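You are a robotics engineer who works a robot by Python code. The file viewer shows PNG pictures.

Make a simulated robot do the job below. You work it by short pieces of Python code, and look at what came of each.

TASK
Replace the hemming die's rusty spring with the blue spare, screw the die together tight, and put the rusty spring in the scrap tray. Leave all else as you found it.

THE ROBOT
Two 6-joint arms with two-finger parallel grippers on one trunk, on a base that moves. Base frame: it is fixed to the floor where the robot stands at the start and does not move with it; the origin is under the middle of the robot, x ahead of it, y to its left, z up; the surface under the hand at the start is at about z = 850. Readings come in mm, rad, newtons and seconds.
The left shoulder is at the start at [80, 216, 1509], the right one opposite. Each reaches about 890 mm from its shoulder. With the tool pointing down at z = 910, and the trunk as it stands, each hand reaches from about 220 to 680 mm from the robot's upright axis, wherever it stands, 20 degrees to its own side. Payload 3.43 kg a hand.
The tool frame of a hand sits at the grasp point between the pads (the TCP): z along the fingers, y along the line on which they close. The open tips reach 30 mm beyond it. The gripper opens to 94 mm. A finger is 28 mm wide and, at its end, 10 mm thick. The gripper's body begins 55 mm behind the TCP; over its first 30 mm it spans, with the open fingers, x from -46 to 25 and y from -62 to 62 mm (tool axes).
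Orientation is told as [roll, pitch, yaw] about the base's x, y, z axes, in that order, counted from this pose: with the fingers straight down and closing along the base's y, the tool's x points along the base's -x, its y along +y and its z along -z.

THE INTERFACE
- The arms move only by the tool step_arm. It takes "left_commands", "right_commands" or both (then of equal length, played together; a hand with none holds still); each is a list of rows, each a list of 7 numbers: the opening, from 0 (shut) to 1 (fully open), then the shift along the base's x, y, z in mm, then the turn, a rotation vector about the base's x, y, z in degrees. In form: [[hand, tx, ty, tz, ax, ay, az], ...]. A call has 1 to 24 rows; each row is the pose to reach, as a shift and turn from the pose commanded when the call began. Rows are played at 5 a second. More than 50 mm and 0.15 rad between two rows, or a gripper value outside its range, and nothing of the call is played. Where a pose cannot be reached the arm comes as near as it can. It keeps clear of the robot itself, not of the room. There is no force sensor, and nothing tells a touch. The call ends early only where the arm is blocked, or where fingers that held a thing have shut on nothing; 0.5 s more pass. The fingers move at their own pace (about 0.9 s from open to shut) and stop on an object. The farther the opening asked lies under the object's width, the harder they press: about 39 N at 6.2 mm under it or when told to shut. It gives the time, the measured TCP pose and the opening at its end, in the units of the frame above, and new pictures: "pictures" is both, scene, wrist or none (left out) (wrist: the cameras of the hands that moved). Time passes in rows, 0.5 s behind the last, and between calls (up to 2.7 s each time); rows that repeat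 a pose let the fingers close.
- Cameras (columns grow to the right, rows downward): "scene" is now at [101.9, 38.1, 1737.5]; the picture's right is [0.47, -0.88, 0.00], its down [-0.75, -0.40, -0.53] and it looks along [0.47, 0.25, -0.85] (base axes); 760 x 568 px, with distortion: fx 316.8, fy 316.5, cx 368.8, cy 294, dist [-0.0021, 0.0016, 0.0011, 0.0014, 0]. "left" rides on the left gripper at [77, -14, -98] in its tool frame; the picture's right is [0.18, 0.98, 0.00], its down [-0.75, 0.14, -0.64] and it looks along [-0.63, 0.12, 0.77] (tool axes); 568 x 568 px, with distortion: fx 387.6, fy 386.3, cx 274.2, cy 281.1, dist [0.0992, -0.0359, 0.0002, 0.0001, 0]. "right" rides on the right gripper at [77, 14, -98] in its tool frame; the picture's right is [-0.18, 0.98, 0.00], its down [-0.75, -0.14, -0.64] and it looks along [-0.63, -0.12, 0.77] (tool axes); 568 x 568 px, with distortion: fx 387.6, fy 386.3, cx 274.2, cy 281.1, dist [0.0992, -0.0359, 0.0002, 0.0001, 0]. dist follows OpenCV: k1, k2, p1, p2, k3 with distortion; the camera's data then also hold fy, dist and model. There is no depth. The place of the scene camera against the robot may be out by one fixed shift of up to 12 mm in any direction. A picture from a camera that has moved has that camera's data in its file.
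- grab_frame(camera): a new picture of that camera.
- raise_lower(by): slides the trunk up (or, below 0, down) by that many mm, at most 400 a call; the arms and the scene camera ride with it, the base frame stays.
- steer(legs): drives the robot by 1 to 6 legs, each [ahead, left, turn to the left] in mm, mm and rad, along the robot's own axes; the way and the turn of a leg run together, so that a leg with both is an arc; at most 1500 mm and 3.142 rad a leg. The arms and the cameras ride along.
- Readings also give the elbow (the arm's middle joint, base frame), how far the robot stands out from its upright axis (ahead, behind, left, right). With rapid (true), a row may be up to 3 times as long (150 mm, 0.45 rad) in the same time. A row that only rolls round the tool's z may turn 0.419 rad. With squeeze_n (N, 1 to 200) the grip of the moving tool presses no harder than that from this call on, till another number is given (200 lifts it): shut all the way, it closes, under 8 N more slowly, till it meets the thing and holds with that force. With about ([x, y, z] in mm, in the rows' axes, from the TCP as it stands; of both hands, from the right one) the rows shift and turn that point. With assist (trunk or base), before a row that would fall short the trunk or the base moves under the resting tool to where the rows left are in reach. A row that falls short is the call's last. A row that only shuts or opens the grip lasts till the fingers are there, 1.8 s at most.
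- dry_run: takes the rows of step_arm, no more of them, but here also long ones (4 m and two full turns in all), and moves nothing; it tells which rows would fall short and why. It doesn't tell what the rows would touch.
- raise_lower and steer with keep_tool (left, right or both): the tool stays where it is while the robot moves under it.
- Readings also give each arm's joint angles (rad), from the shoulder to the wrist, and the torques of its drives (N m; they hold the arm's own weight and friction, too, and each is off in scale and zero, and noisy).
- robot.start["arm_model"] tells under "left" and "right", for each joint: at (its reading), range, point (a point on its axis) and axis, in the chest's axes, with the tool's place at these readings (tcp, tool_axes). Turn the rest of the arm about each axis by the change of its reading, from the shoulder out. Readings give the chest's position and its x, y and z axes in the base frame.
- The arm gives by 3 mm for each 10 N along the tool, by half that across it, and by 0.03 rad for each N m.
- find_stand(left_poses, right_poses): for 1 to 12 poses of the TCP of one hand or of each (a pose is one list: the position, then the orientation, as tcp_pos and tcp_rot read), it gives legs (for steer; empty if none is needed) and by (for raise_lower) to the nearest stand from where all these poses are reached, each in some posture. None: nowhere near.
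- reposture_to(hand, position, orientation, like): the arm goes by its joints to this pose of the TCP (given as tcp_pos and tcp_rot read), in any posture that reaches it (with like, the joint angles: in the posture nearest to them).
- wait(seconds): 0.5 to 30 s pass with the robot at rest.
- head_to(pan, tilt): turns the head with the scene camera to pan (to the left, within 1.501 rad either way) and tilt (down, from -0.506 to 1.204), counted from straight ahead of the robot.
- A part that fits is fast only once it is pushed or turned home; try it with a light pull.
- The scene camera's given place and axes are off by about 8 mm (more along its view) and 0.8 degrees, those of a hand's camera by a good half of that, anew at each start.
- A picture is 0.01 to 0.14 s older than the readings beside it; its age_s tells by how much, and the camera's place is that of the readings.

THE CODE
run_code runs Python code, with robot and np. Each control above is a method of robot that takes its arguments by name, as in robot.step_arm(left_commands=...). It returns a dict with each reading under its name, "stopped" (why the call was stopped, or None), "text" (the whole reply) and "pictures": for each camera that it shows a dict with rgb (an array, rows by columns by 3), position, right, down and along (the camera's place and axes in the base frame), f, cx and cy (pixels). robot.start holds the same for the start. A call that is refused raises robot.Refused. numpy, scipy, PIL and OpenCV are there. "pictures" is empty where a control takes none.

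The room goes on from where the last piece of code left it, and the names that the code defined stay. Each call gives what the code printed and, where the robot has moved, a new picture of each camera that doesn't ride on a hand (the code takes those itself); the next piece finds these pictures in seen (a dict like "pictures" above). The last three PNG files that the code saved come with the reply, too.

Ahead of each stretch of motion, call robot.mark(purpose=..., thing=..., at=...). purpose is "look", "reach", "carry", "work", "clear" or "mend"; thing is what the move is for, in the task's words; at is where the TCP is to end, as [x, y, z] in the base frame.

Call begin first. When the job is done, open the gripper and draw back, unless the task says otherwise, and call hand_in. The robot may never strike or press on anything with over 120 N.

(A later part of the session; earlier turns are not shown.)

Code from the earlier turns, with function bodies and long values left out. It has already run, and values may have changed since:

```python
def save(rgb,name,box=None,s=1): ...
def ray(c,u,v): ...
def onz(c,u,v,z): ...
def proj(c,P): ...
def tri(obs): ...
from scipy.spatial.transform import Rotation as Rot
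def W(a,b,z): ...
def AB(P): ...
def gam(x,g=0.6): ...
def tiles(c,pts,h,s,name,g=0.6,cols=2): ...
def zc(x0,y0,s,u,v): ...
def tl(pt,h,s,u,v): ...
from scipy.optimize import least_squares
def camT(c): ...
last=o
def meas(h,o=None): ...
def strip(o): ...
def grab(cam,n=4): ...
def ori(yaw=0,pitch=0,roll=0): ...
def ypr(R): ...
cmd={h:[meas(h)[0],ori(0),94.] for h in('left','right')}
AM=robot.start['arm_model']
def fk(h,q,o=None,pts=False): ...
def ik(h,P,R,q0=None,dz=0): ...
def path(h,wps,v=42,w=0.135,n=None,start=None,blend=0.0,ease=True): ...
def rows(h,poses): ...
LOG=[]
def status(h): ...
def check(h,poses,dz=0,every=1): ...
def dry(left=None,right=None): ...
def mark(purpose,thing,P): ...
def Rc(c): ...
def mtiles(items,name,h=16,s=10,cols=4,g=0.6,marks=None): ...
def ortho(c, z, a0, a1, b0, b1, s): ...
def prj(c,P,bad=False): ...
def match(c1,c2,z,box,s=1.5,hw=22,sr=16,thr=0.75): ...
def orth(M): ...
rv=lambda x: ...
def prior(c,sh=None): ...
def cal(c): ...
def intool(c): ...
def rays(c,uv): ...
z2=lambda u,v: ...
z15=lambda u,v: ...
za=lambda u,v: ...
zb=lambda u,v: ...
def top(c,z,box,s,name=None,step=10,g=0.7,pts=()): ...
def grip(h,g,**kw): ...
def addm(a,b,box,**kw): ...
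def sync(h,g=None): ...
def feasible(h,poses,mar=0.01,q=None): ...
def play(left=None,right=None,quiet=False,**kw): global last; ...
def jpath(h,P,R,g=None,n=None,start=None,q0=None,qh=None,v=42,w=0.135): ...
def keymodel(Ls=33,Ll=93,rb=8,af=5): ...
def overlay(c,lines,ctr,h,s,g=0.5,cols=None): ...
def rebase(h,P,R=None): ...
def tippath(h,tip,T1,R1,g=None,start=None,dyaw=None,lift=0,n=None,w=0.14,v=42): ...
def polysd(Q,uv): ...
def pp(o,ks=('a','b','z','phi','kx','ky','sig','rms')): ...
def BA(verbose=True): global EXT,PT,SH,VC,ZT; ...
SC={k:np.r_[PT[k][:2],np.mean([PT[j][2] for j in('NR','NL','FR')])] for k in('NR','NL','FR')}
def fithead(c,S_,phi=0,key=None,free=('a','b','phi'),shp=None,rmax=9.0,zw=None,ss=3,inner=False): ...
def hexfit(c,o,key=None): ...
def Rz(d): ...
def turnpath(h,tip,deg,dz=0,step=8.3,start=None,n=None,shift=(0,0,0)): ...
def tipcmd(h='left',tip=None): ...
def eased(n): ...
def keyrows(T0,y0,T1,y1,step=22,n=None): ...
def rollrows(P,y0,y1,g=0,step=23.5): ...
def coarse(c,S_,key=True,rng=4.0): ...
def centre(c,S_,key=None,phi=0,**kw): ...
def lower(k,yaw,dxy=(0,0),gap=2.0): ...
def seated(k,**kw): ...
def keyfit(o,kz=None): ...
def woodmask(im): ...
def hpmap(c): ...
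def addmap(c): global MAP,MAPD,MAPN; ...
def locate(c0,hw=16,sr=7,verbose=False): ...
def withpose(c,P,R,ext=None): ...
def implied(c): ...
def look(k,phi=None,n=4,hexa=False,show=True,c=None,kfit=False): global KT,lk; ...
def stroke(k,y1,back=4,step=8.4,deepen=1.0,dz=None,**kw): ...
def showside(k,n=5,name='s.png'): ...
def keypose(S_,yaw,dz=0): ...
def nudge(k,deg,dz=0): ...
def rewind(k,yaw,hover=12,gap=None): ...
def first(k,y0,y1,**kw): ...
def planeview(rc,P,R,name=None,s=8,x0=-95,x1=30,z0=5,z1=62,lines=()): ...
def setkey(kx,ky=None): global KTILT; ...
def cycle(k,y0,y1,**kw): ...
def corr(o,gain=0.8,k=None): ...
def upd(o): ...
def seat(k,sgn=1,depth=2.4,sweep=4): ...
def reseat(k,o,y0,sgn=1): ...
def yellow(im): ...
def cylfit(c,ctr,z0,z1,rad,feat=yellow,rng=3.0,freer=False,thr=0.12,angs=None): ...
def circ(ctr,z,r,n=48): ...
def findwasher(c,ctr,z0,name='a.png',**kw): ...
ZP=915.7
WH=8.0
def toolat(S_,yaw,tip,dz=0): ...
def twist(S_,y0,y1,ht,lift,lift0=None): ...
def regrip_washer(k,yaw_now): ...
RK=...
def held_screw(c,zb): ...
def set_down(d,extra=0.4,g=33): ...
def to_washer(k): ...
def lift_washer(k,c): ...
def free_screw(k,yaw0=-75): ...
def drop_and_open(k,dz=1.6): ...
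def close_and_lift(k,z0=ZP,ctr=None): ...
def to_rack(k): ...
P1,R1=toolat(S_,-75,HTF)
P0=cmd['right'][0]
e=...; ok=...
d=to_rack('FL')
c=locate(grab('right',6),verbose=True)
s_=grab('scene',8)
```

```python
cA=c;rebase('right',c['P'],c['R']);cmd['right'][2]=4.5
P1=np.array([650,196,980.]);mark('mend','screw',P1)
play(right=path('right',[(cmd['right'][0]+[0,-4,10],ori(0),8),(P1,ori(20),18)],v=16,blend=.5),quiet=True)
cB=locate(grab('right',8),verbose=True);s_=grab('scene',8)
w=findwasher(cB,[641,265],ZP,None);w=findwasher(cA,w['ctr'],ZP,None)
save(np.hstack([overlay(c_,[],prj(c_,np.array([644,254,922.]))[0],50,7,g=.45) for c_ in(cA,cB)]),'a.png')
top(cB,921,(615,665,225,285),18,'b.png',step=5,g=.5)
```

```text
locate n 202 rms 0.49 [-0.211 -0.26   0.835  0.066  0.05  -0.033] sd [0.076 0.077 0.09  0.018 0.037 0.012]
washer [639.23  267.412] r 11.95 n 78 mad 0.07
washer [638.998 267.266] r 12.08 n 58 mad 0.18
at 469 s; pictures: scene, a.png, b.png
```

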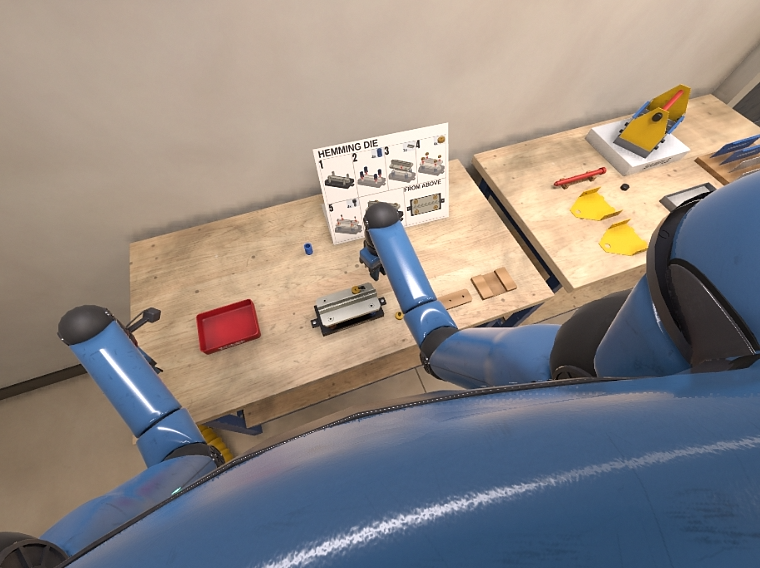

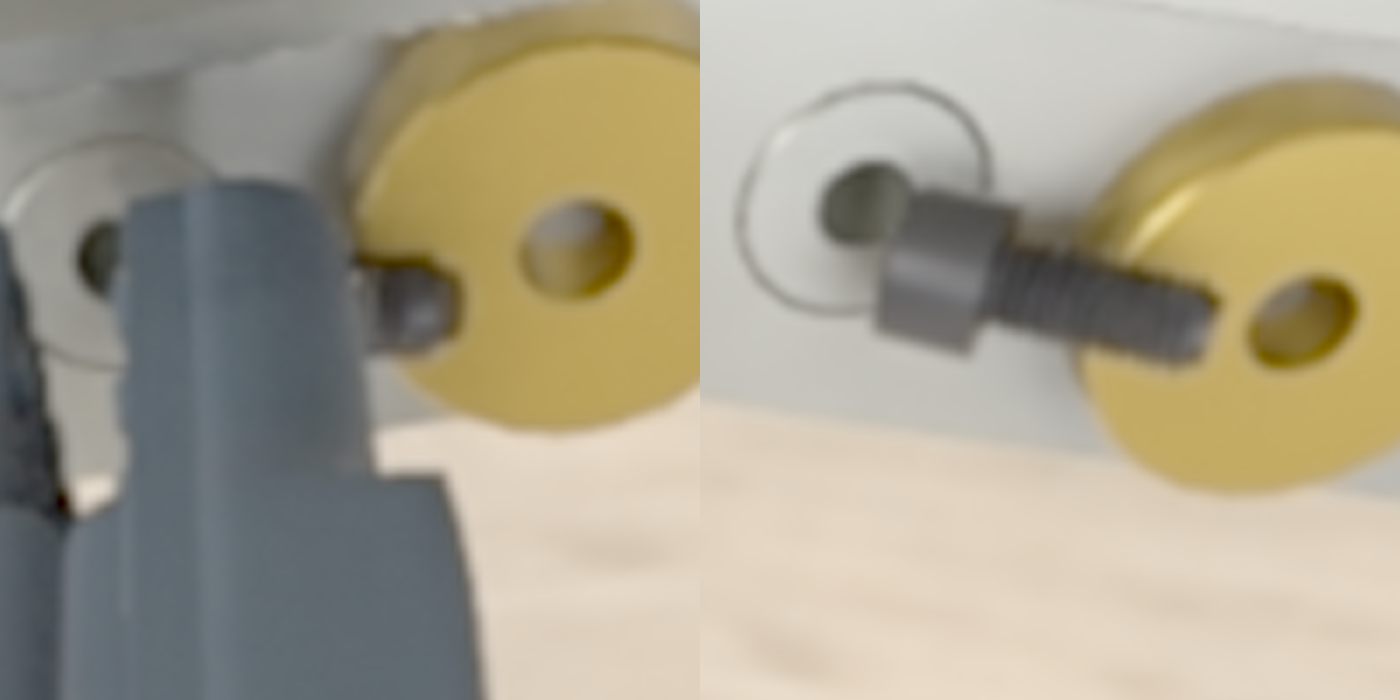

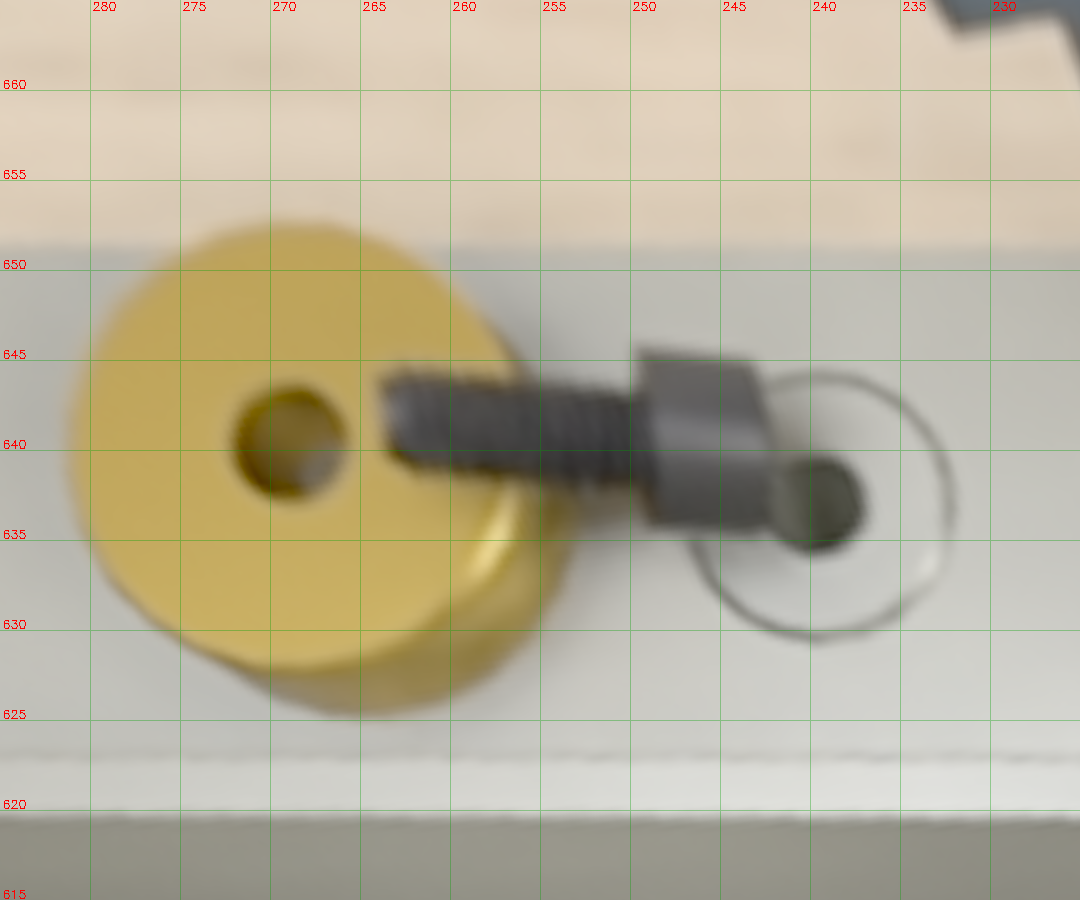

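```python
uA=prj(cA,np.array([644,254,922.]))[0]-50;uB=prj(cB,np.array([644,254,922.]))[0]-50
tipX,e=tri([(cA,uA[0]+428/7,uA[1]+308/7),(cB,uB[0]+508/7,uB[1]+332/7)]);print(tipX,e)
for z in (919.5,920,920.5):
    H_=onz(cB,uB[0]+188/7,uB[1]+258/7,z);d=tipX-H_;print(H_,np.linalg.norm(d),np.degrees(np.arctan2(d[2],np.hypot(*d[:2]))),np.degrees(np.arctan2(d[1],d[0])))
def screwlines(H_,ax,Hh=5.7,L=18.7):
    ax=ax/np.linalg.norm(ax);u=np.cross(ax,[1,0.01,0.02]);u/=np.linalg.norm(u);v=np.cross(ax,u);a=np.linspace(0,2*np.pi,32)
    return [H_+ax*s+r*(np.outer(np.cos(a),u)+np.outer(np.sin(a),v)) for s,r in((0,4.75),(Hh,4.75),(L,2.6))]
H_=onz(cB,uB[0]+188/7,uB[1]+258/7,920)
save(np.hstack([overlay(c_,screwlines(H_,tipX-H_),prj(c_,np.array([644,254,922.]))[0],50,7,g=.45) for c_ in(cA,cB)]),'a.png')
for th1 in (70,75,80):
    R=Rz(3)@rv([th1,0,0])@ori(-90);P=np.array([640,245,920.6])-R@[-11,0,23.5]
    for dz in (-40,-60,-80): print(th1,dz,P,ik('right',P,R,[.35,.6,0,.8,1.2,-1.7,1.2],dz))
```

```text
[637.392 258.565 930.39 ] [0.19, 0.19]
[640.719 242.884 919.5  ] 19.379080061692168 34.18964959857064 101.98141366451219
[640.5   242.692 920.   ] 19.224094079491255 32.71463713590933 101.08132416352807
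[640.281 242.499 920.5  ] 19.08540366939698 31.210559775655142 100.19739923921979
70 -40 [640.959 226.705 938.974] (array([ 0.328,  0.431,  0.   ,  0.78 ,  1.101, -1.778,  1.094]), 0.0, 0.229)
70 -60 [640.959 226.705 938.974] (array([ 0.328,  0.392,  0.   ,  0.912,  1.121, -1.819,  1.179]), 0.0, 0.188)
70 -80 [640.959 226.705 938.974] (array([ 0.328,  0.365,  0.   ,  1.02 ,  1.141, -1.854,  1.256]), 0.0, 0.153)
75 -40 [641.039 225.175 937.307] (array([ 0.342,  0.503,  0.   ,  0.589,  1.149, -1.782,  0.995]), 0.0, 0.225)
75 -60 [641.039 225.175 937.307] (array([ 0.342,  0.44 ,  0.   ,  0.77 ,  1.175, -1.829,  1.106]), 0.0, 0.178)
75 -80 [641.039 225.175 937.307] (array([ 0.342,  0.401,  0.   ,  0.903,  1.199, -1.864,  1.196]), 0.0, 0.143)
80 -40 [641.111 223.796 935.514] (array([ 0.352,  0.659,  0.   ,  0.217,  1.171, -1.75 ,  0.803]), 2.46, 0.182)
80 -60 [641.111 223.796 935.514] (array([ 0.352,  0.513,  0.   ,  0.575,  1.218, -1.836,  1.004]), 0.0, 0.171)
80 -80 [641.111 223.796 935.514] (array([ 0.352,  0.448,  0.   ,  0.76 ,  1.251, -1.875,  1.122]), 0.0, 0.132)
at 469 s; pictures: a.png
```

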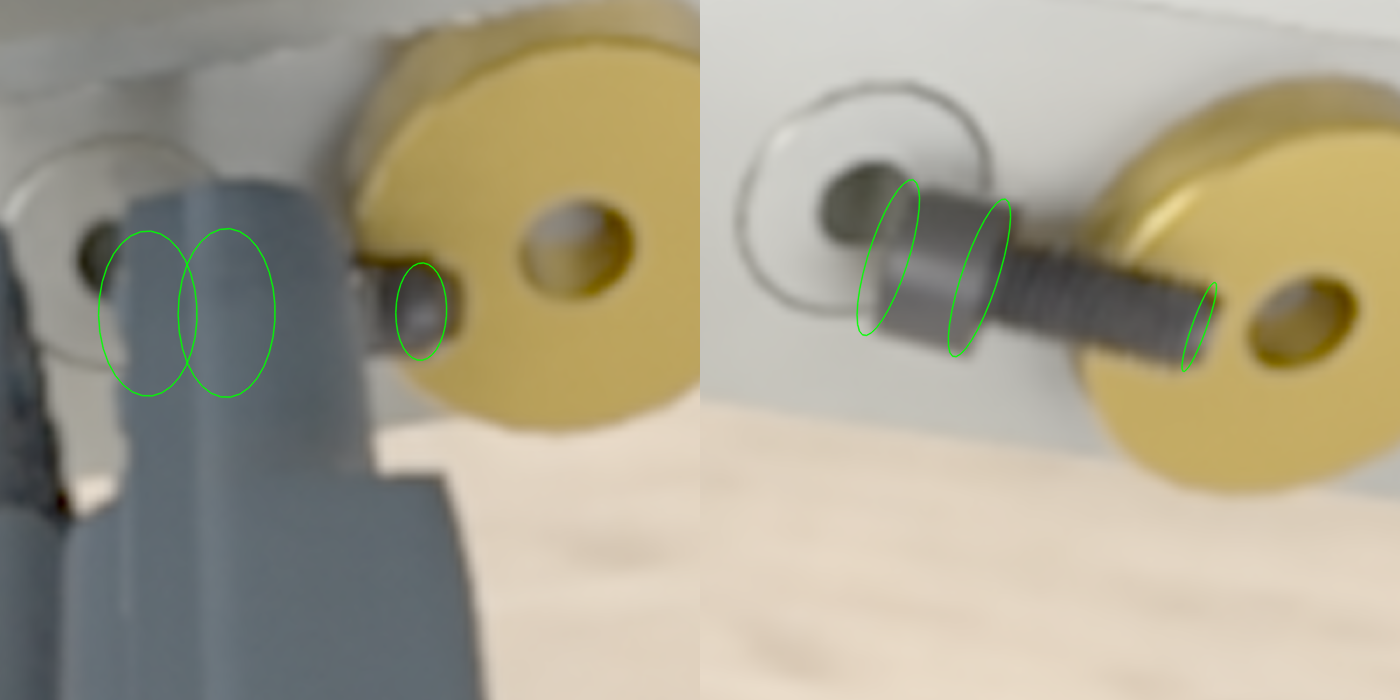

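```python
def trunk(by,keep=None):
    global last
    z0=last['chest position'][2];o=robot.raise_lower(by=by,**({'keep_tool':keep} if keep else {}));last=o;dz=o['chest position'][2]-z0
    print('trunk',dz,o['stopped'],[l for l in o['text'].split('\n') if l.split(':')[0] not in robot.start])
    for h in cmd:
        if keep not in(h,'both'): cmd[h][0]=cmd[h][0]+[0,0,dz]
        status(h)
RS=Rz(7)@rv([75,0,0])@ori(-90);HS=np.array([640.4,245.6,921.5]);PS=HS-RS@[-10.4,0,23.5];AZ=np.array([-np.sin(np.radians(7)),np.cos(np.radians(7)),0])
Ppre=PS-AZ*14+[0,0,9];print(PS,ik('right',Ppre,RS,[.35,.6,0,.8,1.2,-1.7,1.2],-70))
mark('mend','screw',PS)
trunk(-70,'right')
ps=jpath('right',Ppre,RS,17,qh=[.35,.5,0,.8,1.2,-1.9,1.2])
for P,R,g in ps: print(P,ypr(R),'lowest',min((P+R@[x,y,30])[2] for x in(-14,14) for y in(-19,19)).round(1),'tip',(P+R@[0,0,30]).round(0),'cam',(P+R@[90,14,-98]).round(0))
```

```text
[642.838 225.742 937.628] (array([ 0.353,  0.492,  0.   ,  0.751,  1.147, -1.912,  1.105]), 0.0, 0.095)
trunk -70.5 None []
left t 471.0 pos [566.628 797.002 936.   ] ypr [124.733  -8.079   0.057] err [ 1.798 -0.731 -0.528] [ 0.025  0.087 -0.259] open 4.2 
   q [0.394, 0.154, 0.0, 1.7, -0.145, -1.878, 1.74] tau [2.02, 10.3, -0.44, 5.76, -0.11, 0.15, -0.08] chest z 1438.5
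right t 471.0 pos [649.765 196.615 981.1  ] ypr [20.111  0.    -0.172] err [-0.235  0.615  1.1  ] [-0.161 -0.059  0.111] open 19.2 
   q [-0.024, 0.279, 0.0, 1.677, -0.002, -1.957, -0.326] tau [1.06, 11.42, -0.94, 7.5, 0.14, 0.05, -0.14] chest z 1438.5
[649.54  197.978 973.126] [16.896  0.834  2.684] lowest 942.1 tip [649. 199. 943.] cam [ 562.  181. 1073.]
[648.483 201.534 961.43 ] [11.349  2.835  7.366] lowest 928.6 tip [646. 205. 932.] cam [ 565.  186. 1065.]
[647.001 204.994 951.432] [ 5.952  5.523 11.682] lowest 917.0 tip [644. 211. 922.] cam [ 568.  191. 1058.]
[645.245 208.309 943.262] [ 0.742  8.851 15.567] lowest 907.5 tip [641. 216. 915.] cam [ 572.  195. 1054.]
[643.426 211.4   936.905] [-4.263 12.751 18.988] lowest 900.1 tip [638. 222. 909.] cam [ 576.  198. 1052.]
[641.687 214.247 931.94 ] [-9.077 17.105 21.962] lowest 894.4 tip [635. 227. 905.] cam [ 581.  200. 1050.]
[640.098 216.814 928.267] [-13.738  21.845  24.481] lowest 890.4 tip [633. 231. 903.] cam [ 587.  201. 1050.]
[638.745 219.035 925.897] [-18.294  26.923  26.522] lowest 888.1 tip [631. 236. 902.] cam [ 593.  201. 1050.]
[637.835 220.669 925.098] [-22.788  32.33   28.027] lowest 887.7 tip [630. 239. 903.] cam [ 601.  200. 1052.]
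[637.288 221.82  925.27 ] [-27.338  37.951  29.001] lowest 888.7 tip [630. 242. 905.] cam [ 609.  197. 1054.]
[637.113 222.462 926.343] [-32.086  43.739  29.354] lowest 891.0 tip [630. 245. 907.] cam [ 617.  193. 1055.]
[637.454 222.36  928.485] [-37.205  49.681  28.91 ] lowest 894.9 tip [630. 246. 911.] cam [ 626.  187. 1057.]
[638.334 221.391 931.545] [-43.004  55.717  27.397] lowest 900.0 tip [632. 246. 917.] cam [ 635.  179. 1059.]
[639.604 219.722 935.204] [-50.102  61.724  24.289] lowest 906.2 tip [634. 246. 922.] cam [ 645.  171. 1060.]
[641.272 217.306 939.436] [-59.636  67.553  18.479] lowest 913.3 tip [636. 245. 929.] cam [ 654.  160. 1060.]
[643.524 213.551 944.39 ] [-73.867  72.956   7.63 ] lowest 921.6 tip [639. 242. 936.] cam [ 663.  148. 1059.]
[644.544 211.846 946.628] [-83.  75.   0.] lowest 925.3 tip [641. 241. 939.] cam [ 667.  143. 1059.]
at 471 s; pictures: scene
```

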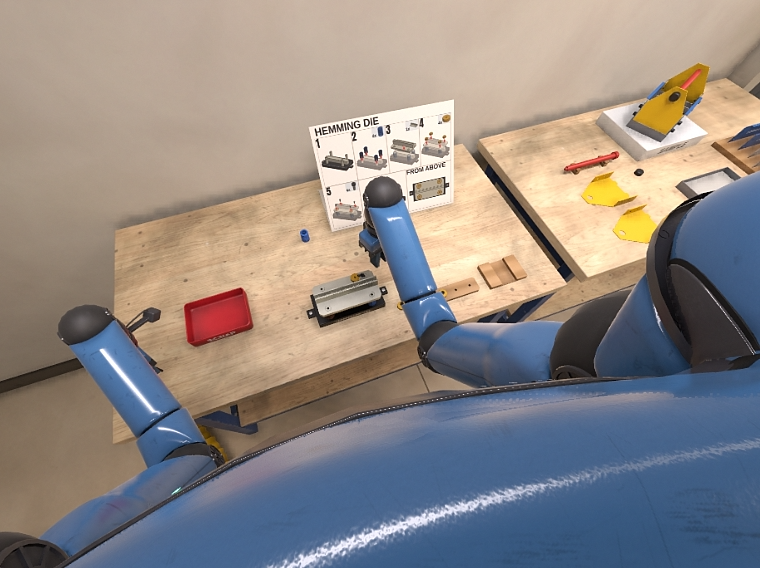

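```python
def boxd(X,lo,hi): 
    d=np.maximum(lo-X,X-hi);return np.linalg.norm(np.maximum(d,0),axis=-1)+np.minimum(d.max(-1),0)
OBST=[(np.array([562,207,850]),np.array([657,397,933])),(np.array([600,216,850]),np.array([619,387,940])),(np.array([440,-300,700]),np.array([1100,840,876]))]
HANDP=np.array([[x,y,30] for x in(-14,14) for y in(-20,20)]+[[x,y,0] for x in(-14,14) for y in(-26,26)]+[[x,y,-55] for x in(-46,25) for y in(-62,62)]+[[95,14,-85]],float)
def opath(h,P,R,g,qh=None,clear=14,pts=HANDP,obst=None,nk=11,v=42,w=0.135):
    obst=OBST if obst is None else obst;idx=[0,1,3,4,5,6];qa=ik(h,*cmd[h][:2])[0];qb,e,m=ik(h,P,R,qa if qh is None else qh);assert e<.5 and m>0.01
    Q0=np.linspace(qa,qb,nk);rg=np.array(AM[h]['range'])[idx]
    def dist(q): p_,R_=fk(h,q);X=pts@R_.T+p_;return p_,np.min([boxd(X,lo,hi) for lo,hi in obst],0)
    need=np.minimum(clear,np.minimum(dist(qa)[1].min()+8*np.arange(nk),dist(qb)[1].min()+8*np.arange(nk)[::-1]))
    def f(x):
        Q=Q0.copy();Q[1:-1,idx]=x.reshape(-1,6);D=[dist(q) for q in Q];PP=np.array([d[0] for d in D])
        return np.r_[np.diff(Q[:,idx],axis=0).ravel()*100,np.diff(PP,axis=0).ravel(),np.diff(Q[:,idx],2,axis=0).ravel()*200,5*np.concatenate([np.maximum(n_-d[1],0) for d,n_ in zip(D,need)]),3000*np.maximum(np.maximum(rg[:,0]+.04-Q[1:-1,idx],Q[1:-1,idx]-rg[:,1]+.04),0).ravel()]
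    x0=np.array([ik(h,cmd[h][0]+(P-cmd[h][0])*t+[0,0,15*np.sin(np.pi*t)],orth(fk(h,q)[1]),q)[0][idx] for t,q in zip(np.linspace(0,1,nk)[1:-1],Q0[1:-1])])
    s=least_squares(f,x0.ravel(),max_nfev=40);Q=Q0.copy();Q[1:-1,idx]=s.x.reshape(-1,6)
    from scipy.interpolate import CubicSpline
    cs=CubicSpline(np.linspace(0,1,nk),Q);g0=cmd[h][2]
    return path(h,[(fk(h,cs(t))[0],orth(fk(h,cs(t))[1]),g0+(g-g0)*t) for t in np.linspace(0,1,31)[1:-1]]+[(P,R,g)],v=v,w=w)
def clearance(ps,pts=HANDP,obst=None): return [round(float(min(boxd(pts@R.T+P,lo,hi).min() for lo,hi in (obst or OBST)))) for P,R,g in ps]
Ppre=PS-AZ*14+[0,0,17]
ps=opath('right',Ppre,RS,17,qh=[.35,.5,0,.8,1.2,-1.9,1.2]);print(clearance(ps));check('right',ps,every=2)
```

```text
[17, 19, 21, 21, 17, 16, 16, 14, 14, 14, 14, 14, 14, 13, 10, 6, 2, 0]
[651.66  196.827 979.476] [16.943 -0.203  2.717] [-0.003  0.29   0.     1.657  0.05  -1.957 -0.274] 0.0 0.05
[656.722 199.616 978.899] [ 6.006  1.262 12.601] [ 0.066  0.321  0.     1.594  0.231 -1.965 -0.084] 0.0 0.042
[660.569 202.168 979.711] [-4.08   6.102 21.784] [ 0.129  0.35   0.     1.519  0.407 -1.967  0.103] 0.0 0.04
[663.155 204.48  981.641] [-12.771  14.004  29.52 ] [ 0.185  0.378  0.     1.432  0.573 -1.967  0.287] 0.0 0.04
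[664.496 206.516 984.131] [-20.013  24.345  35.357] [ 0.233  0.405  0.     1.332  0.728 -1.967  0.467] 0.0 0.04
[663.145 208.271 984.009] [-26.378  36.506  38.694] [ 0.271  0.429  0.     1.22   0.864 -1.967  0.64 ] 0.0 0.04
[659.451 209.621 980.979] [-33.295  49.662  38.73 ] [ 0.301  0.451  0.     1.098  0.98  -1.968  0.806] 0.0 0.039
[653.717 210.633 972.122] [-44.897  62.665  32.47 ] [ 0.326  0.466  0.     0.967  1.072 -1.958  0.962] 0.0 0.049
[646.244 211.658 957.928] [-72.36   73.415   9.649] [ 0.348  0.476  0.     0.833  1.145 -1.934  1.11 ] 0.0 0.073
[644.544 211.846 954.628] [-83.  75.   0.] [ 0.353  0.478  0.     0.803  1.16  -1.928  1.142] 0.0 0.079
at 471 s; pictures: none, as the robot has not moved
```

```python
play(right=ps)
cC=locate(grab('right',8),verbose=True);e=cC['P']-cmd['right'][0];print(e,Rot.from_matrix(cC['R']@RS.T).as_rotvec(degrees=True))
save(cC['rgb'],'a.png',s=1.5);H_=np.array([640.9,243.2,920])
save(overlay(cC,screwlines(H_,tipX-H_),prj(cC,HS)[0],60,8,g=.45),'b.png')
```

```text
right t 475.2 pos [645.759 211.071 954.4  ] ypr [-81.99   75.057   1.146] err [ 1.214 -0.775 -0.228] [ 0.096 -0.286 -0.097] open 16.1 
   q [0.354, 0.475, 0.0, 0.808, 1.164, -1.929, 1.14] tau [1.1, 13.16, -0.67, 6.61, 1.03, -0.8, -0.25] chest z 1438.5
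locate n 256 rms 0.52 [-0.248 -0.68  -0.543  0.105  0.059  0.102] sd [0.07  0.04  0.055 0.013 0.016 0.011]
[ 0.513 -0.985 -0.258] [ 0.255 -0.226  0.036]
at 475 s; pictures: scene, a.png, b.png
```

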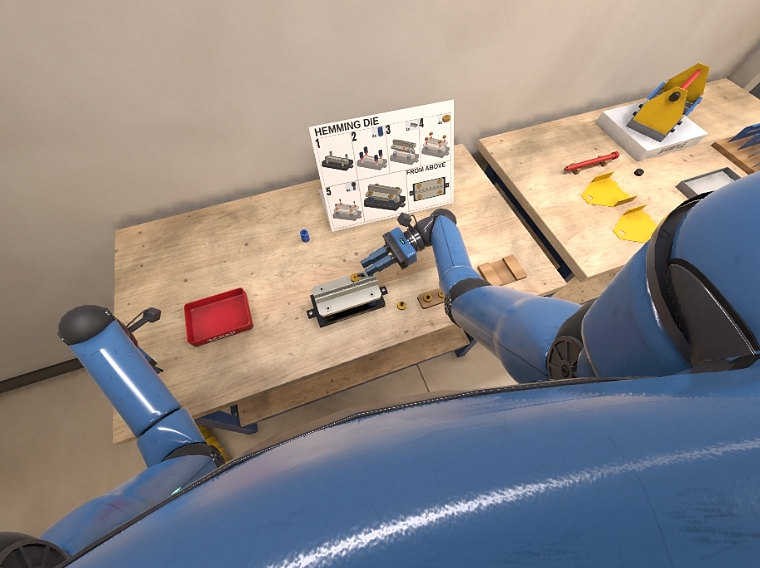

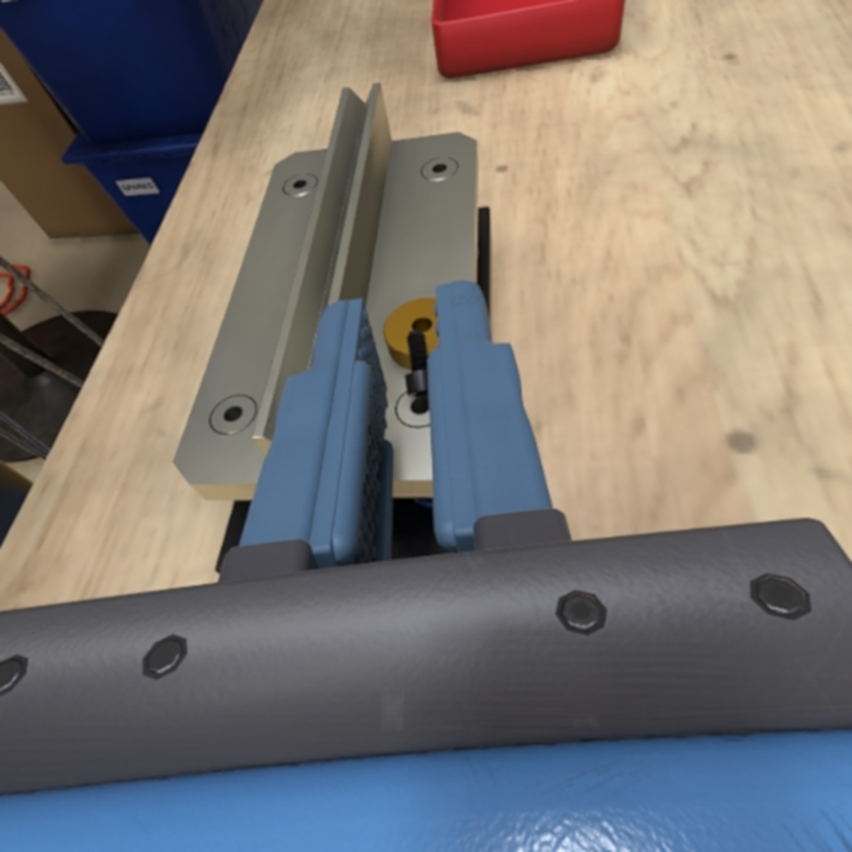

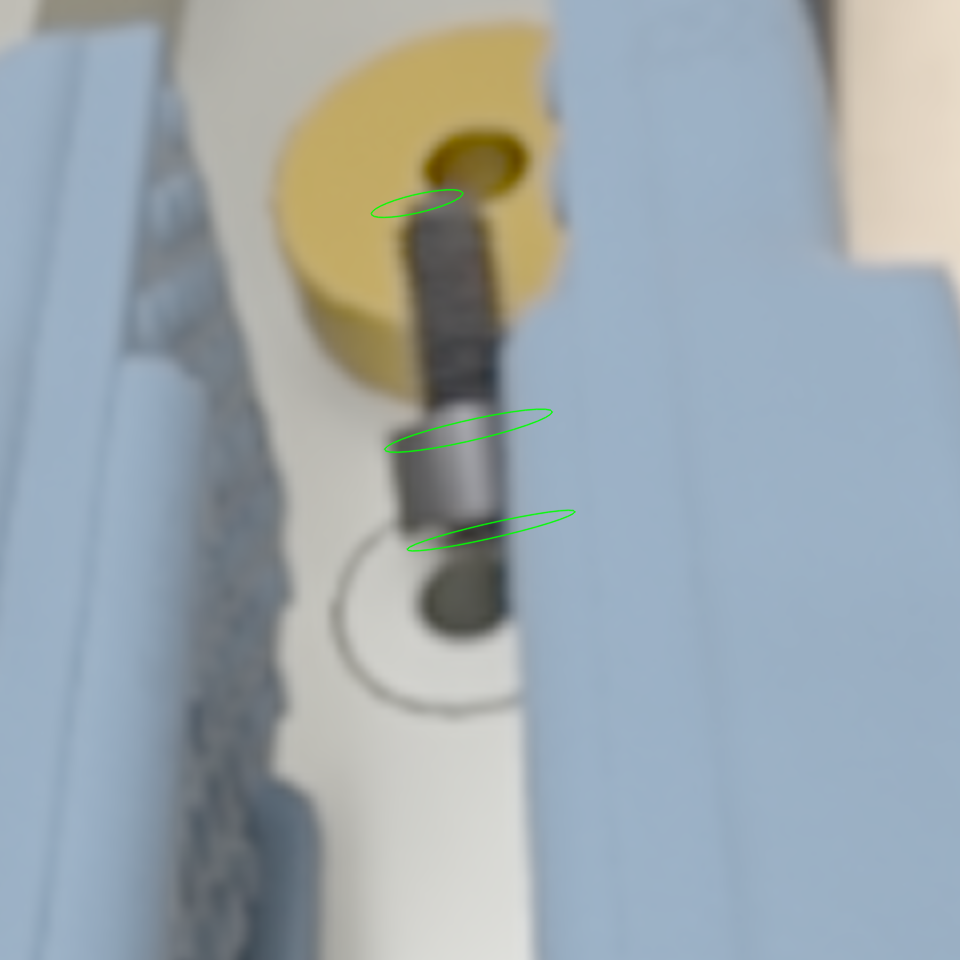

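```python
G=PS-e+[0,.4,0]
play(right=path('right',[(G-AZ*3+[0,0,5],RS,17),(G,RS,17)],v=7,blend=.4))
c=locate(grab('right',4));print(c['P']-PS);im1=overlay(c,[],prj(c,HS)[0],55,5,g=.45)
grip('right',0,squeeze_n=10)
c=locate(grab('right',4));im2=overlay(c,[],prj(c,HS)[0],55,5,g=.45)
save(np.hstack([im1,im2]),'a.png')
```

```text
right t 476.7 pos [641.453 228.241 938.7  ] ypr [-81.646  75.115   1.318] err [-0.872  1.114  0.814] [ 0.159 -0.321  0.08 ] open 16.1 
   q [0.325, 0.471, 0.0, 0.757, 1.159, -1.881, 1.098] tau [1.31, 13.95, -0.9, 6.41, 1.05, -0.66, -0.24] chest z 1438.5
[-1.098  1.263  0.34 ]
right t 478.2 pos [642.252 226.383 938.7  ] ypr [-81.646  75.115   1.432] err [-0.073 -0.744  0.814] [ 0.163 -0.351 -0.03 ] open 9.2 
   q [0.326, 0.475, 0.0, 0.75, 1.157, -1.883, 1.094] tau [1.28, 13.22, -0.38, 5.48, 0.83, -0.4, -0.25] chest z 1438.5
at 478 s; pictures: scene, a.png
```

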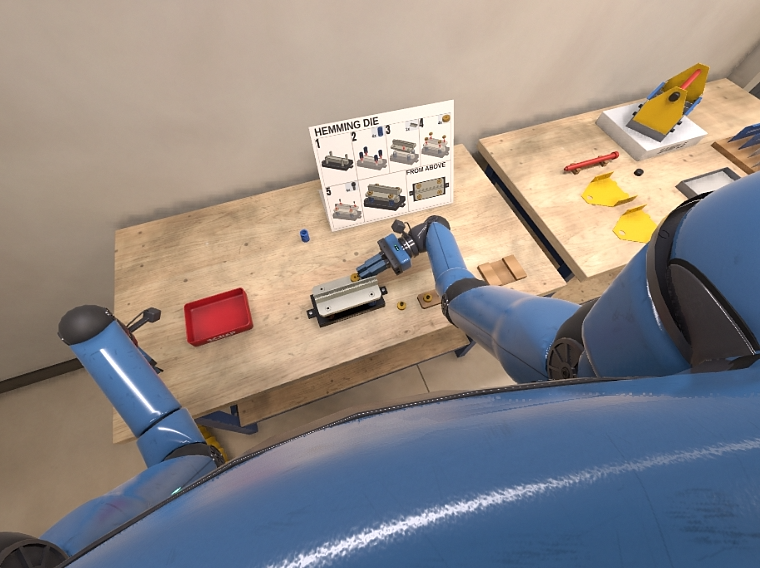

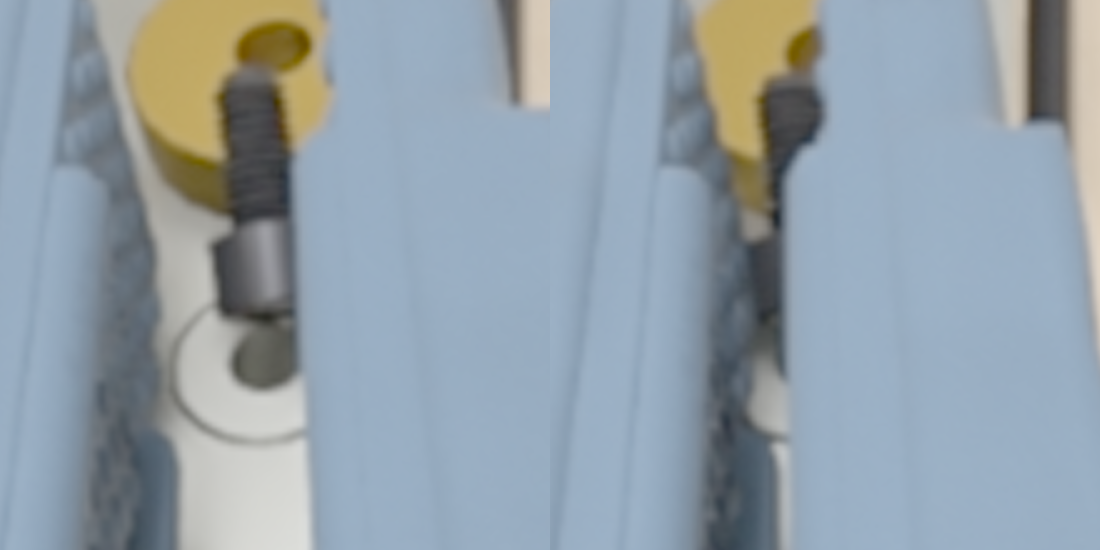

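```python
G=cmd['right'][0]
play(right=[(G-AZ*s+[0,0,z],RS,0) for s,z in((1,.8),(5,1),(9.5,1),(12.5,.4),(13,-.2))],quiet=True)
grip('right',14)
cD=locate(grab('right',8));print(cD['P'])
save(overlay(cD,[],prj(cD,HS-AZ*8)[0],55,8,g=.45),'a.png');top(cD,920,(625,657,222,270),18,'b.png',step=5,g=.5)
```

```text
right t 480.4 pos [644.365 214.014 937.6  ] ypr [-81.646  75.287   1.146] err [ 0.456 -0.21  -0.086] [ 0.323 -0.253  0.246] open 14.3 
   q [0.349, 0.506, 0.0, 0.695, 1.14, -1.892, 1.061] tau [1.49, 13.99, -1.28, 6.77, 1.12, -0.81, -0.2] chest z 1438.5
[644.093 213.563 937.417]
at 480 s; pictures: scene, a.png, b.png
```

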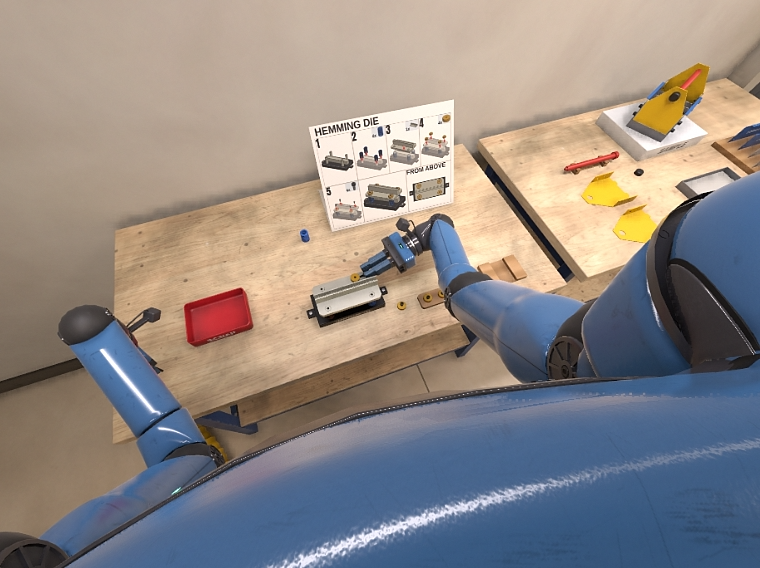

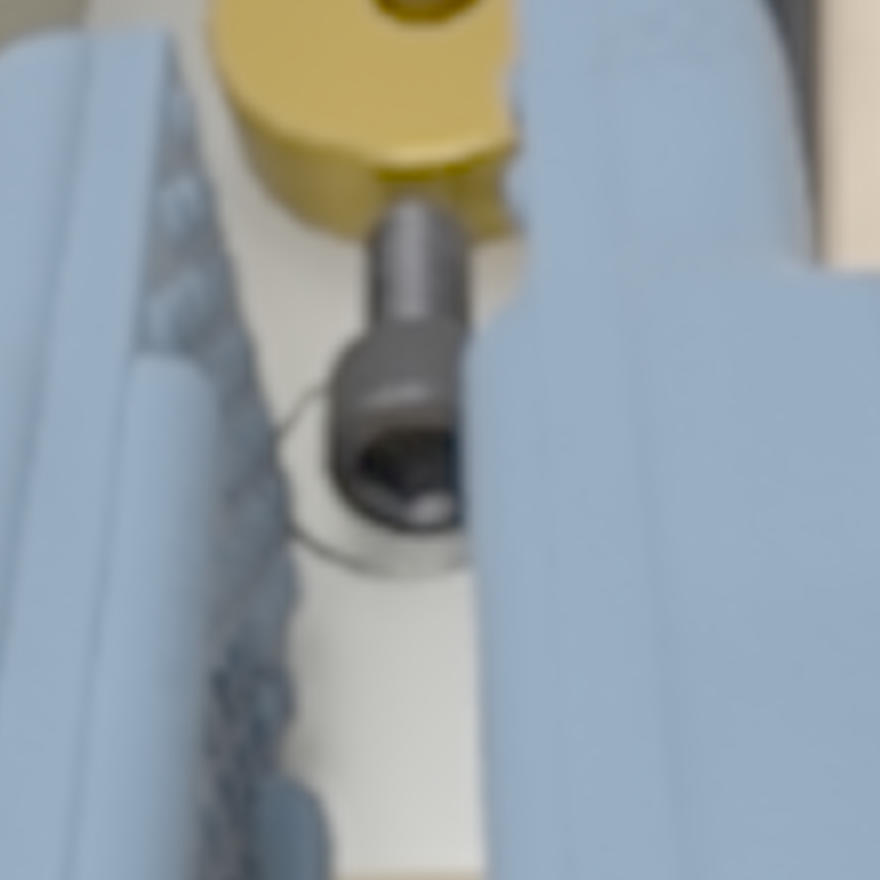

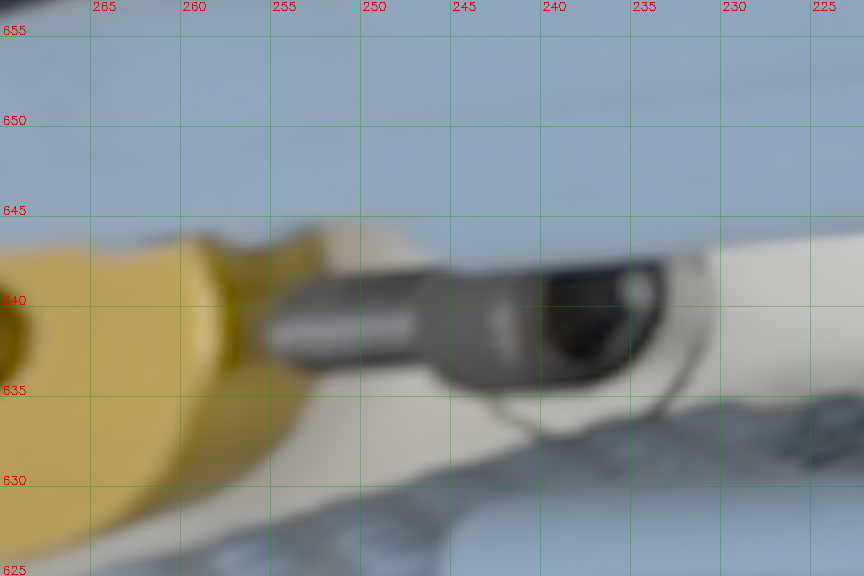

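```python
G=cmd['right'][0]+AZ*5.5+[-.6,0,-1.2]
play(right=[(G-AZ*3+[0,0,1.4],RS,14),(G+[0,0,1],RS,14),(G,RS,14)])
cE=locate(grab('right',6));print(cE['P'],cE['P']-G,cE['R'].T@([640,239.8,920.4]-cE['P']))
grip('right',0,squeeze_n=20)
cF=locate(grab('right',6));print(cF['P'])
save(np.hstack([overlay(c_,[],prj(c_,HS)[0],55,6,g=.45) for c_ in(cE,cF)]),'a.png')
```

```text
right t 481.2 pos [643.084 219.674 938.3  ] ypr [-81.36   75.287   1.662] err [ 0.445 -0.008  1.814] [ 0.342 -0.383  0.034] open 14.3 
   q [0.339, 0.497, 0.0, 0.705, 1.147, -1.885, 1.066] tau [1.28, 13.25, -0.7, 5.36, 0.56, -0.4, -0.28] chest z 1438.6
[643.164 218.887 936.736] [ 0.525 -0.795  0.25 ] [-10.465  -0.658  24.582]
right t 482.2 pos [642.524 219.837 938.3  ] ypr [-82.048  75.344   0.802] err [-0.115  0.155  1.814] [ 0.368 -0.159  0.177] open 8.9 
   q [0.34, 0.499, 0.0, 0.702, 1.147, -1.89, 1.068] tau [1.58, 13.44, -1.03, 5.85, 0.53, 0.06, -0.22] chest z 1438.7
[642.186 218.577 936.825]
at 482 s; pictures: scene, a.png
```

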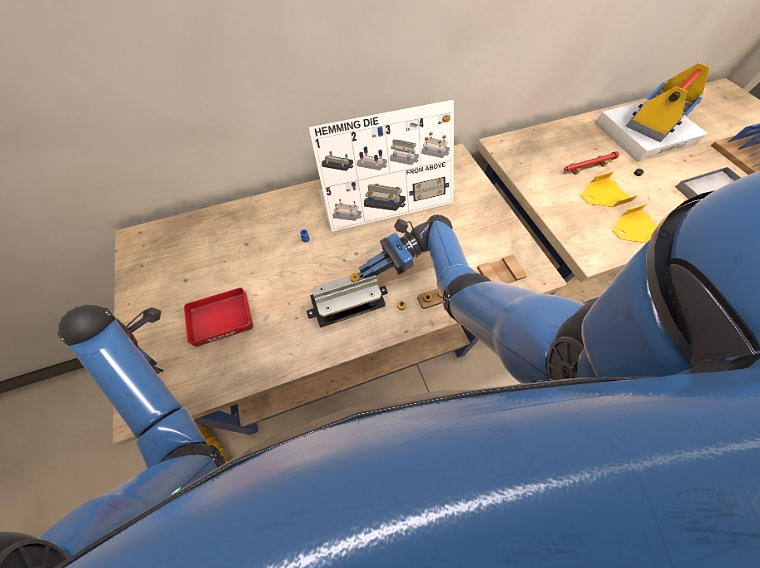

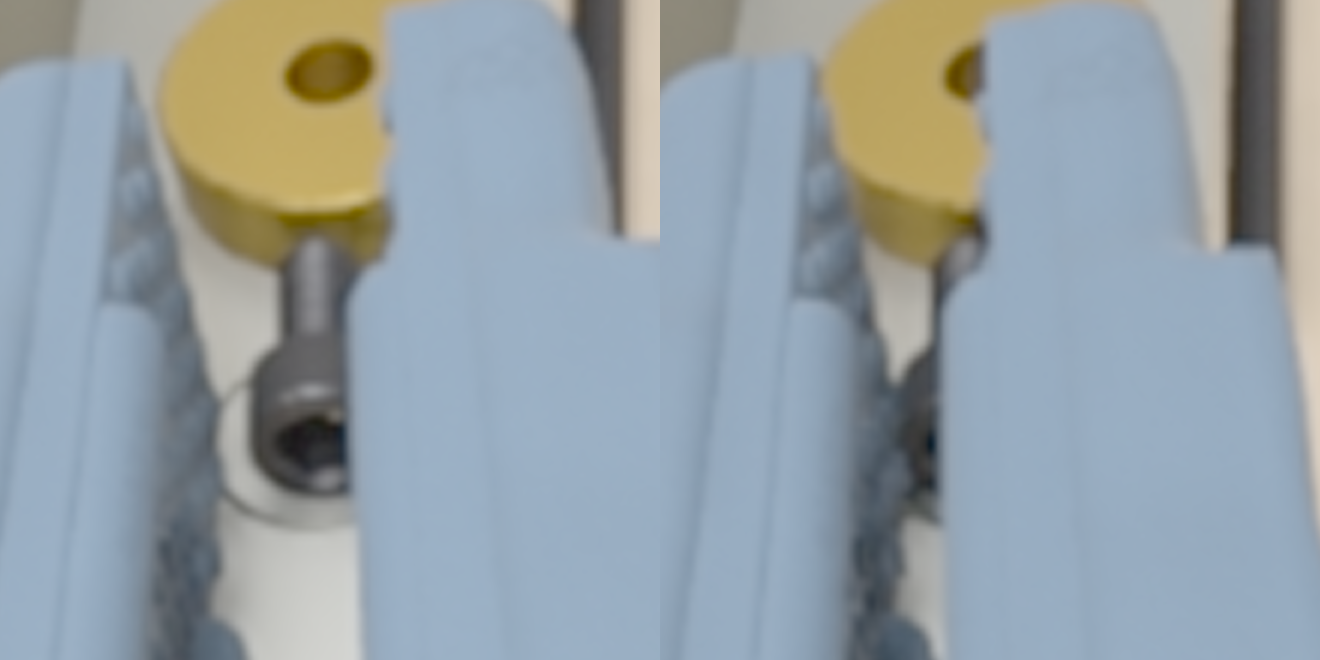

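```python
ST=np.array([-8.0,0,40.4]);w=findwasher(cE,[639.15,267.35],ZP,None)
RV=Rz(7)@rv([-9,0,0])@ori(-90);WL=np.array([639.15,267.4,ZP+WH]);P1=WL+[0,0,5]-RV@ST
G=cmd['right'][0];up=[(G+[0,-1,z],RS,0) for z in(2,7,15)]
keep=list(cmd['right']);cmd['right']=list(up[-1])
OB2=[(np.array([562,207,850]),np.array([657,397,924])),OBST[1],OBST[2]];pts=np.r_[HANDP*[1,.75,1]*(np.arange(len(HANDP))<8)[:,None]+HANDP*(np.arange(len(HANDP))>=8)[:,None],[ST]]
ps=opath('right',P1,RV,0,qh=[-.2,.3,0,1.6,-.1,-1.9,1.6],clear=9,pts=pts,obst=OB2);cmd['right']=keep
print(clearance(ps,pts,OB2));print([(P+R@ST).round(0).tolist() for P,R,g in ps])
assert min(clearance(ps,pts,OB2))>=4
mark('mend','screw',P1)
play(right=up+ps)
cG=locate(grab('right',8),verbose=True);print(cG['P']+cG['R']@ST-WL)
ax=cG['R']@[np.sin(.157),0,np.cos(.157)];tp=cG['P']+cG['R']@ST
save(np.hstack([overlay(cG,l_,prj(cG,tp)[0],45,7,g=.4) for l_ in([],screwlines(tp-ax*18.7,ax)+[circ(WL,WL[2],3.2),circ(WL,WL[2],12.2)])]),'a.png')
```

```text
washer [639.065 267.4  ] r 11.77 n 50 mad 0.06
[7, 9, 9, 9, 9, 9, 9, 9, 9, 9, 9, 5, 2]
[[639.0, 257.0, 934.0], [641.0, 260.0, 934.0], [642.0, 263.0, 933.0], [643.0, 265.0, 933.0], [645.0, 266.0, 933.0], [648.0, 268.0, 933.0], [649.0, 268.0, 933.0], [650.0, 269.0, 933.0], [649.0, 269.0, 933.0], [648.0, 269.0, 933.0], [646.0, 268.0, 933.0], [642.0, 268.0, 931.0], [639.0, 267.0, 929.0]]
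Traceback (most recent call last):
  File "code96", line 9, in <module>
    assert min(clearance(ps,pts,OB2))>=4
           ^^^^^^^^^^^^^^^^^^^^^^^^^^^^^
AssertionError
at 482 s; pictures: none, as the robot has not moved
```

```python
import inspect
print(OBST); print(np.round(HANDP,1))
print(P1,ypr(RV),len(up),len(ps))
for P,R,g in up+ps:
    W=P+(R@np.array(HANDP).T).T
    i=np.argmin(W[:,2]); print(np.round(P,1),np.round(ypr(R),1),g,np.round(W[i],1),np.round(P+R@np.array(ST),1))
```

```text
[(array([562, 207, 850]), array([657, 397, 933])), (array([600, 216, 850]), array([619, 387, 940])), (array([ 440, -300,  700]), array([1100,  840,  876]))]
[[-14. -20.  30.]
 [-14.  20.  30.]
 [ 14. -20.  30.]
 [ 14.  20.  30.]
 [-14. -26.   0.]
 [-14.  26.   0.]
 [ 14. -26.   0.]
 [ 14.  26.   0.]
 [-46. -62. -55.]
 [-46.  62. -55.]
 [ 25. -62. -55.]
 [ 25.  62. -55.]
 [ 95.  14. -85.]]
[637.417 281.515 967.351] [-83.  -9.  -0.] 3 13
[642.6 218.7 938.5] [-83.  75.   0.] 0 [589.  146.6 908.3] [638.1 255.4 920.3]
[642.6 218.7 943.5] [-83.  75.   0.] 0 [589.  146.6 913.3] [638.1 255.4 925.3]
[642.6 218.7 951.5] [-83.  75.   0.] 0 [589.  146.6 921.3] [638.1 255.4 933.3]
[644.9 221.9 954.5] [-80.7  71.5   0.4] 0.0 [594.  146.4 928.2] [639.4 257.3 934.1]
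[647.6 227.9 958.5] [-78.5  65.   -0.5] 0.0 [662.7 252.8 933.1] [640.6 260.3 934.2]
[649.4 233.7 961.5] [-77.4  58.1  -1.7] 0.0 [663.9 256.  933.5] [641.6 262.8 933.4]
[651.2 239.6 964.6] [-76.7  51.1  -2.7] 0.0 [665.7 258.7 934.3] [643.2 264.8 933. ]
[652.9 245.4 967.5] [-76.4  43.9  -3.4] 0.0 [667.8 260.9 935.4] [645.3 266.4 932.9]
[654.3 251.1 970. ] [-76.5  36.7  -3.7] 0.0 [670.  262.5 936.6] [647.6 267.7 932.9]
[654.8 256.5 971.9] [-76.9  29.5  -3.8] 0.0 [671.5 263.7 937.8] [649.2 268.5 932.9]
[654.1 261.7 973.2] [-77.7  22.3  -3.9] 0.0 [671.8 264.5 939. ] [649.7 268.8 932.9]
[652.2 266.5 973.9] [-78.7  15.2  -3.8] 0.0 [670.8 264.8 940.1] [649.  268.8 932.9]
[649.5 271.1 974. ] [-79.9   8.1  -3.3] 0.0 [669.1 265.  941.2] [647.6 268.5 932.9]
[646.3 275.7 973.4] [-81.2   1.1  -2.2] 0.0 [666.9 265.3 942.4] [645.8 268.3 932.9]
[641.  279.9 970.2] [-82.5  -5.9  -0.7] 0.0 [659.  293.2 938.7] [642.1 267.9 930.9]
[637.4 281.5 967.4] [-83.  -9.  -0.] 0.0 [616.5 288.1 935.5] [639.2 267.4 928.7]
at 482 s; pictures: none, as the robot has not moved
```

```python
RV=ori(-100,0,0)@rv([0,0,0])
ax=np.array([np.sin(np.radians(9)),0,np.cos(np.radians(9))])
for sgn in(1,-1):
    Rt=ori(-100)@rv([0,9*sgn,0]); print(sgn,Rt@ax,ypr(Rt))
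print(WL,ST,ZP,WH)
```

```text
1 [ 0.054  0.304 -0.951] [-100.    9.    0.]
-1 [-0. -0. -1.] [-100.   -9.    0.]
[639.15 267.4  923.7 ] [-8.   0.  40.4] 915.7 8.0
at 482 s; pictures: none, as the robot has not moved
```

```python
RV=ori(-100,-9,0);ST=np.array(ST,float)
P1=WL+[0,0,5]-RV@ST
PT=np.array([[x,y*s,z] for x in(-14,14) for s in(-1,1) for y,z in((15,30.4),(18.5,15),(22,0))]+[list(p) for p in HANDP[8:]]+[list(ST)],float)
OB=[(np.array([562,207,850]),np.array([657,397,916])),(np.array([627,255,850]),np.array([652,280,924])),OBST[1],OBST[2]]
sv=list(cmd['right']);cmd['right']=list(up[-1])
try: ps=opath('right',P1,RV,0,clear=9,pts=PT,obst=OB,v=30,w=0.125)
finally: cmd['right']=sv
print(clearance(up+ps,PT,OB))
for P,R,g in ps: print(np.round(P,1),np.round(ypr(R),1),np.round(P+R@ST,1))
cl=[min(boxd(PT@R.T+P,lo,hi).min() for lo,hi in OB) for P,R,g in ps];print(np.round(cl,1))
assert min(cl)>4.4
mark('mend','screw',P1)
play(right=up+ps)
c=locate(grab('right',4),verbose=True);save(c['rgb'],'a.png');print(c['P'],ypr(c['R']))
```

```text
[0, 1, 4, 5, 9, 9, 9, 9, 9, 9, 9, 9, 9, 9, 9, 7, 5]
[645.2 221.7 953.6] [-83.5  71.6  -2.1] [639.7 257.1 933.3]
[648.8 227.3 957.3] [-83.9  65.2  -5.1] [641.7 259.9 933.1]
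[651.4 232.9 960.6] [-84.2  58.7  -7.3] [643.2 262.3 933. ]
[653.6 238.4 963.8] [-84.6  51.9  -8.8] [644.9 264.2 932.9]
[655.6 243.9 966.7] [-85.1  45.1  -9.7] [646.9 265.8 932.9]
[657.3 249.2 969.1] [-85.8  38.3 -10. ] [649.  267.  932.9]
[658.4 254.4 971. ] [-86.9  31.5  -9.8] [650.8 268.  932.9]
[658.8 259.3 972.4] [-88.3  24.9  -9.2] [652.  268.6 932.9]
[658.1 263.9 973.4] [-89.9  18.4  -8.4] [652.3 268.9 932.9]
[656.5 268.3 973.7] [-91.8  12.   -7.2] [651.4 268.9 932.9]
[653.9 272.5 973.7] [-93.9   5.7  -5.7] [649.6 268.8 932.9]
[650.3 276.4 973. ] [-96.3  -0.4  -3.7] [646.7 268.5 932.7]
[644.9 280.  970. ] [-98.8  -6.4  -1.3] [642.1 267.9 930.7]
[641.6 281.4 967.4] [-100.   -9.    0.] [639.2 267.4 928.7]
[5.4 9.1 9.  8.9 8.9 8.9 8.9 8.9 8.9 8.9 8.9 8.7 6.7 4.6]
right t 486.1 pos [641.562 281.725 966.9  ] ypr [-99.695  -9.225   0.115] err [-0.058  0.32  -0.451] [-0.241 -0.073  0.323] open 8.9 
   q [-0.284, 0.309, 0.0, 1.585, -0.157, -1.957, 1.972] tau [1.18, 11.86, -0.37, 7.97, -0.17, -0.08, -0.13] chest z 1438.3
locate n 216 rms 0.56 [-0.123 -0.201  0.232  0.08   0.106 -0.1  ] sd [0.082 0.05  0.073 0.023 0.022 0.013]
[641.661 280.95  967.317] [-99.858  -9.152  -0.021]
at 486 s; pictures: scene, a.png
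```

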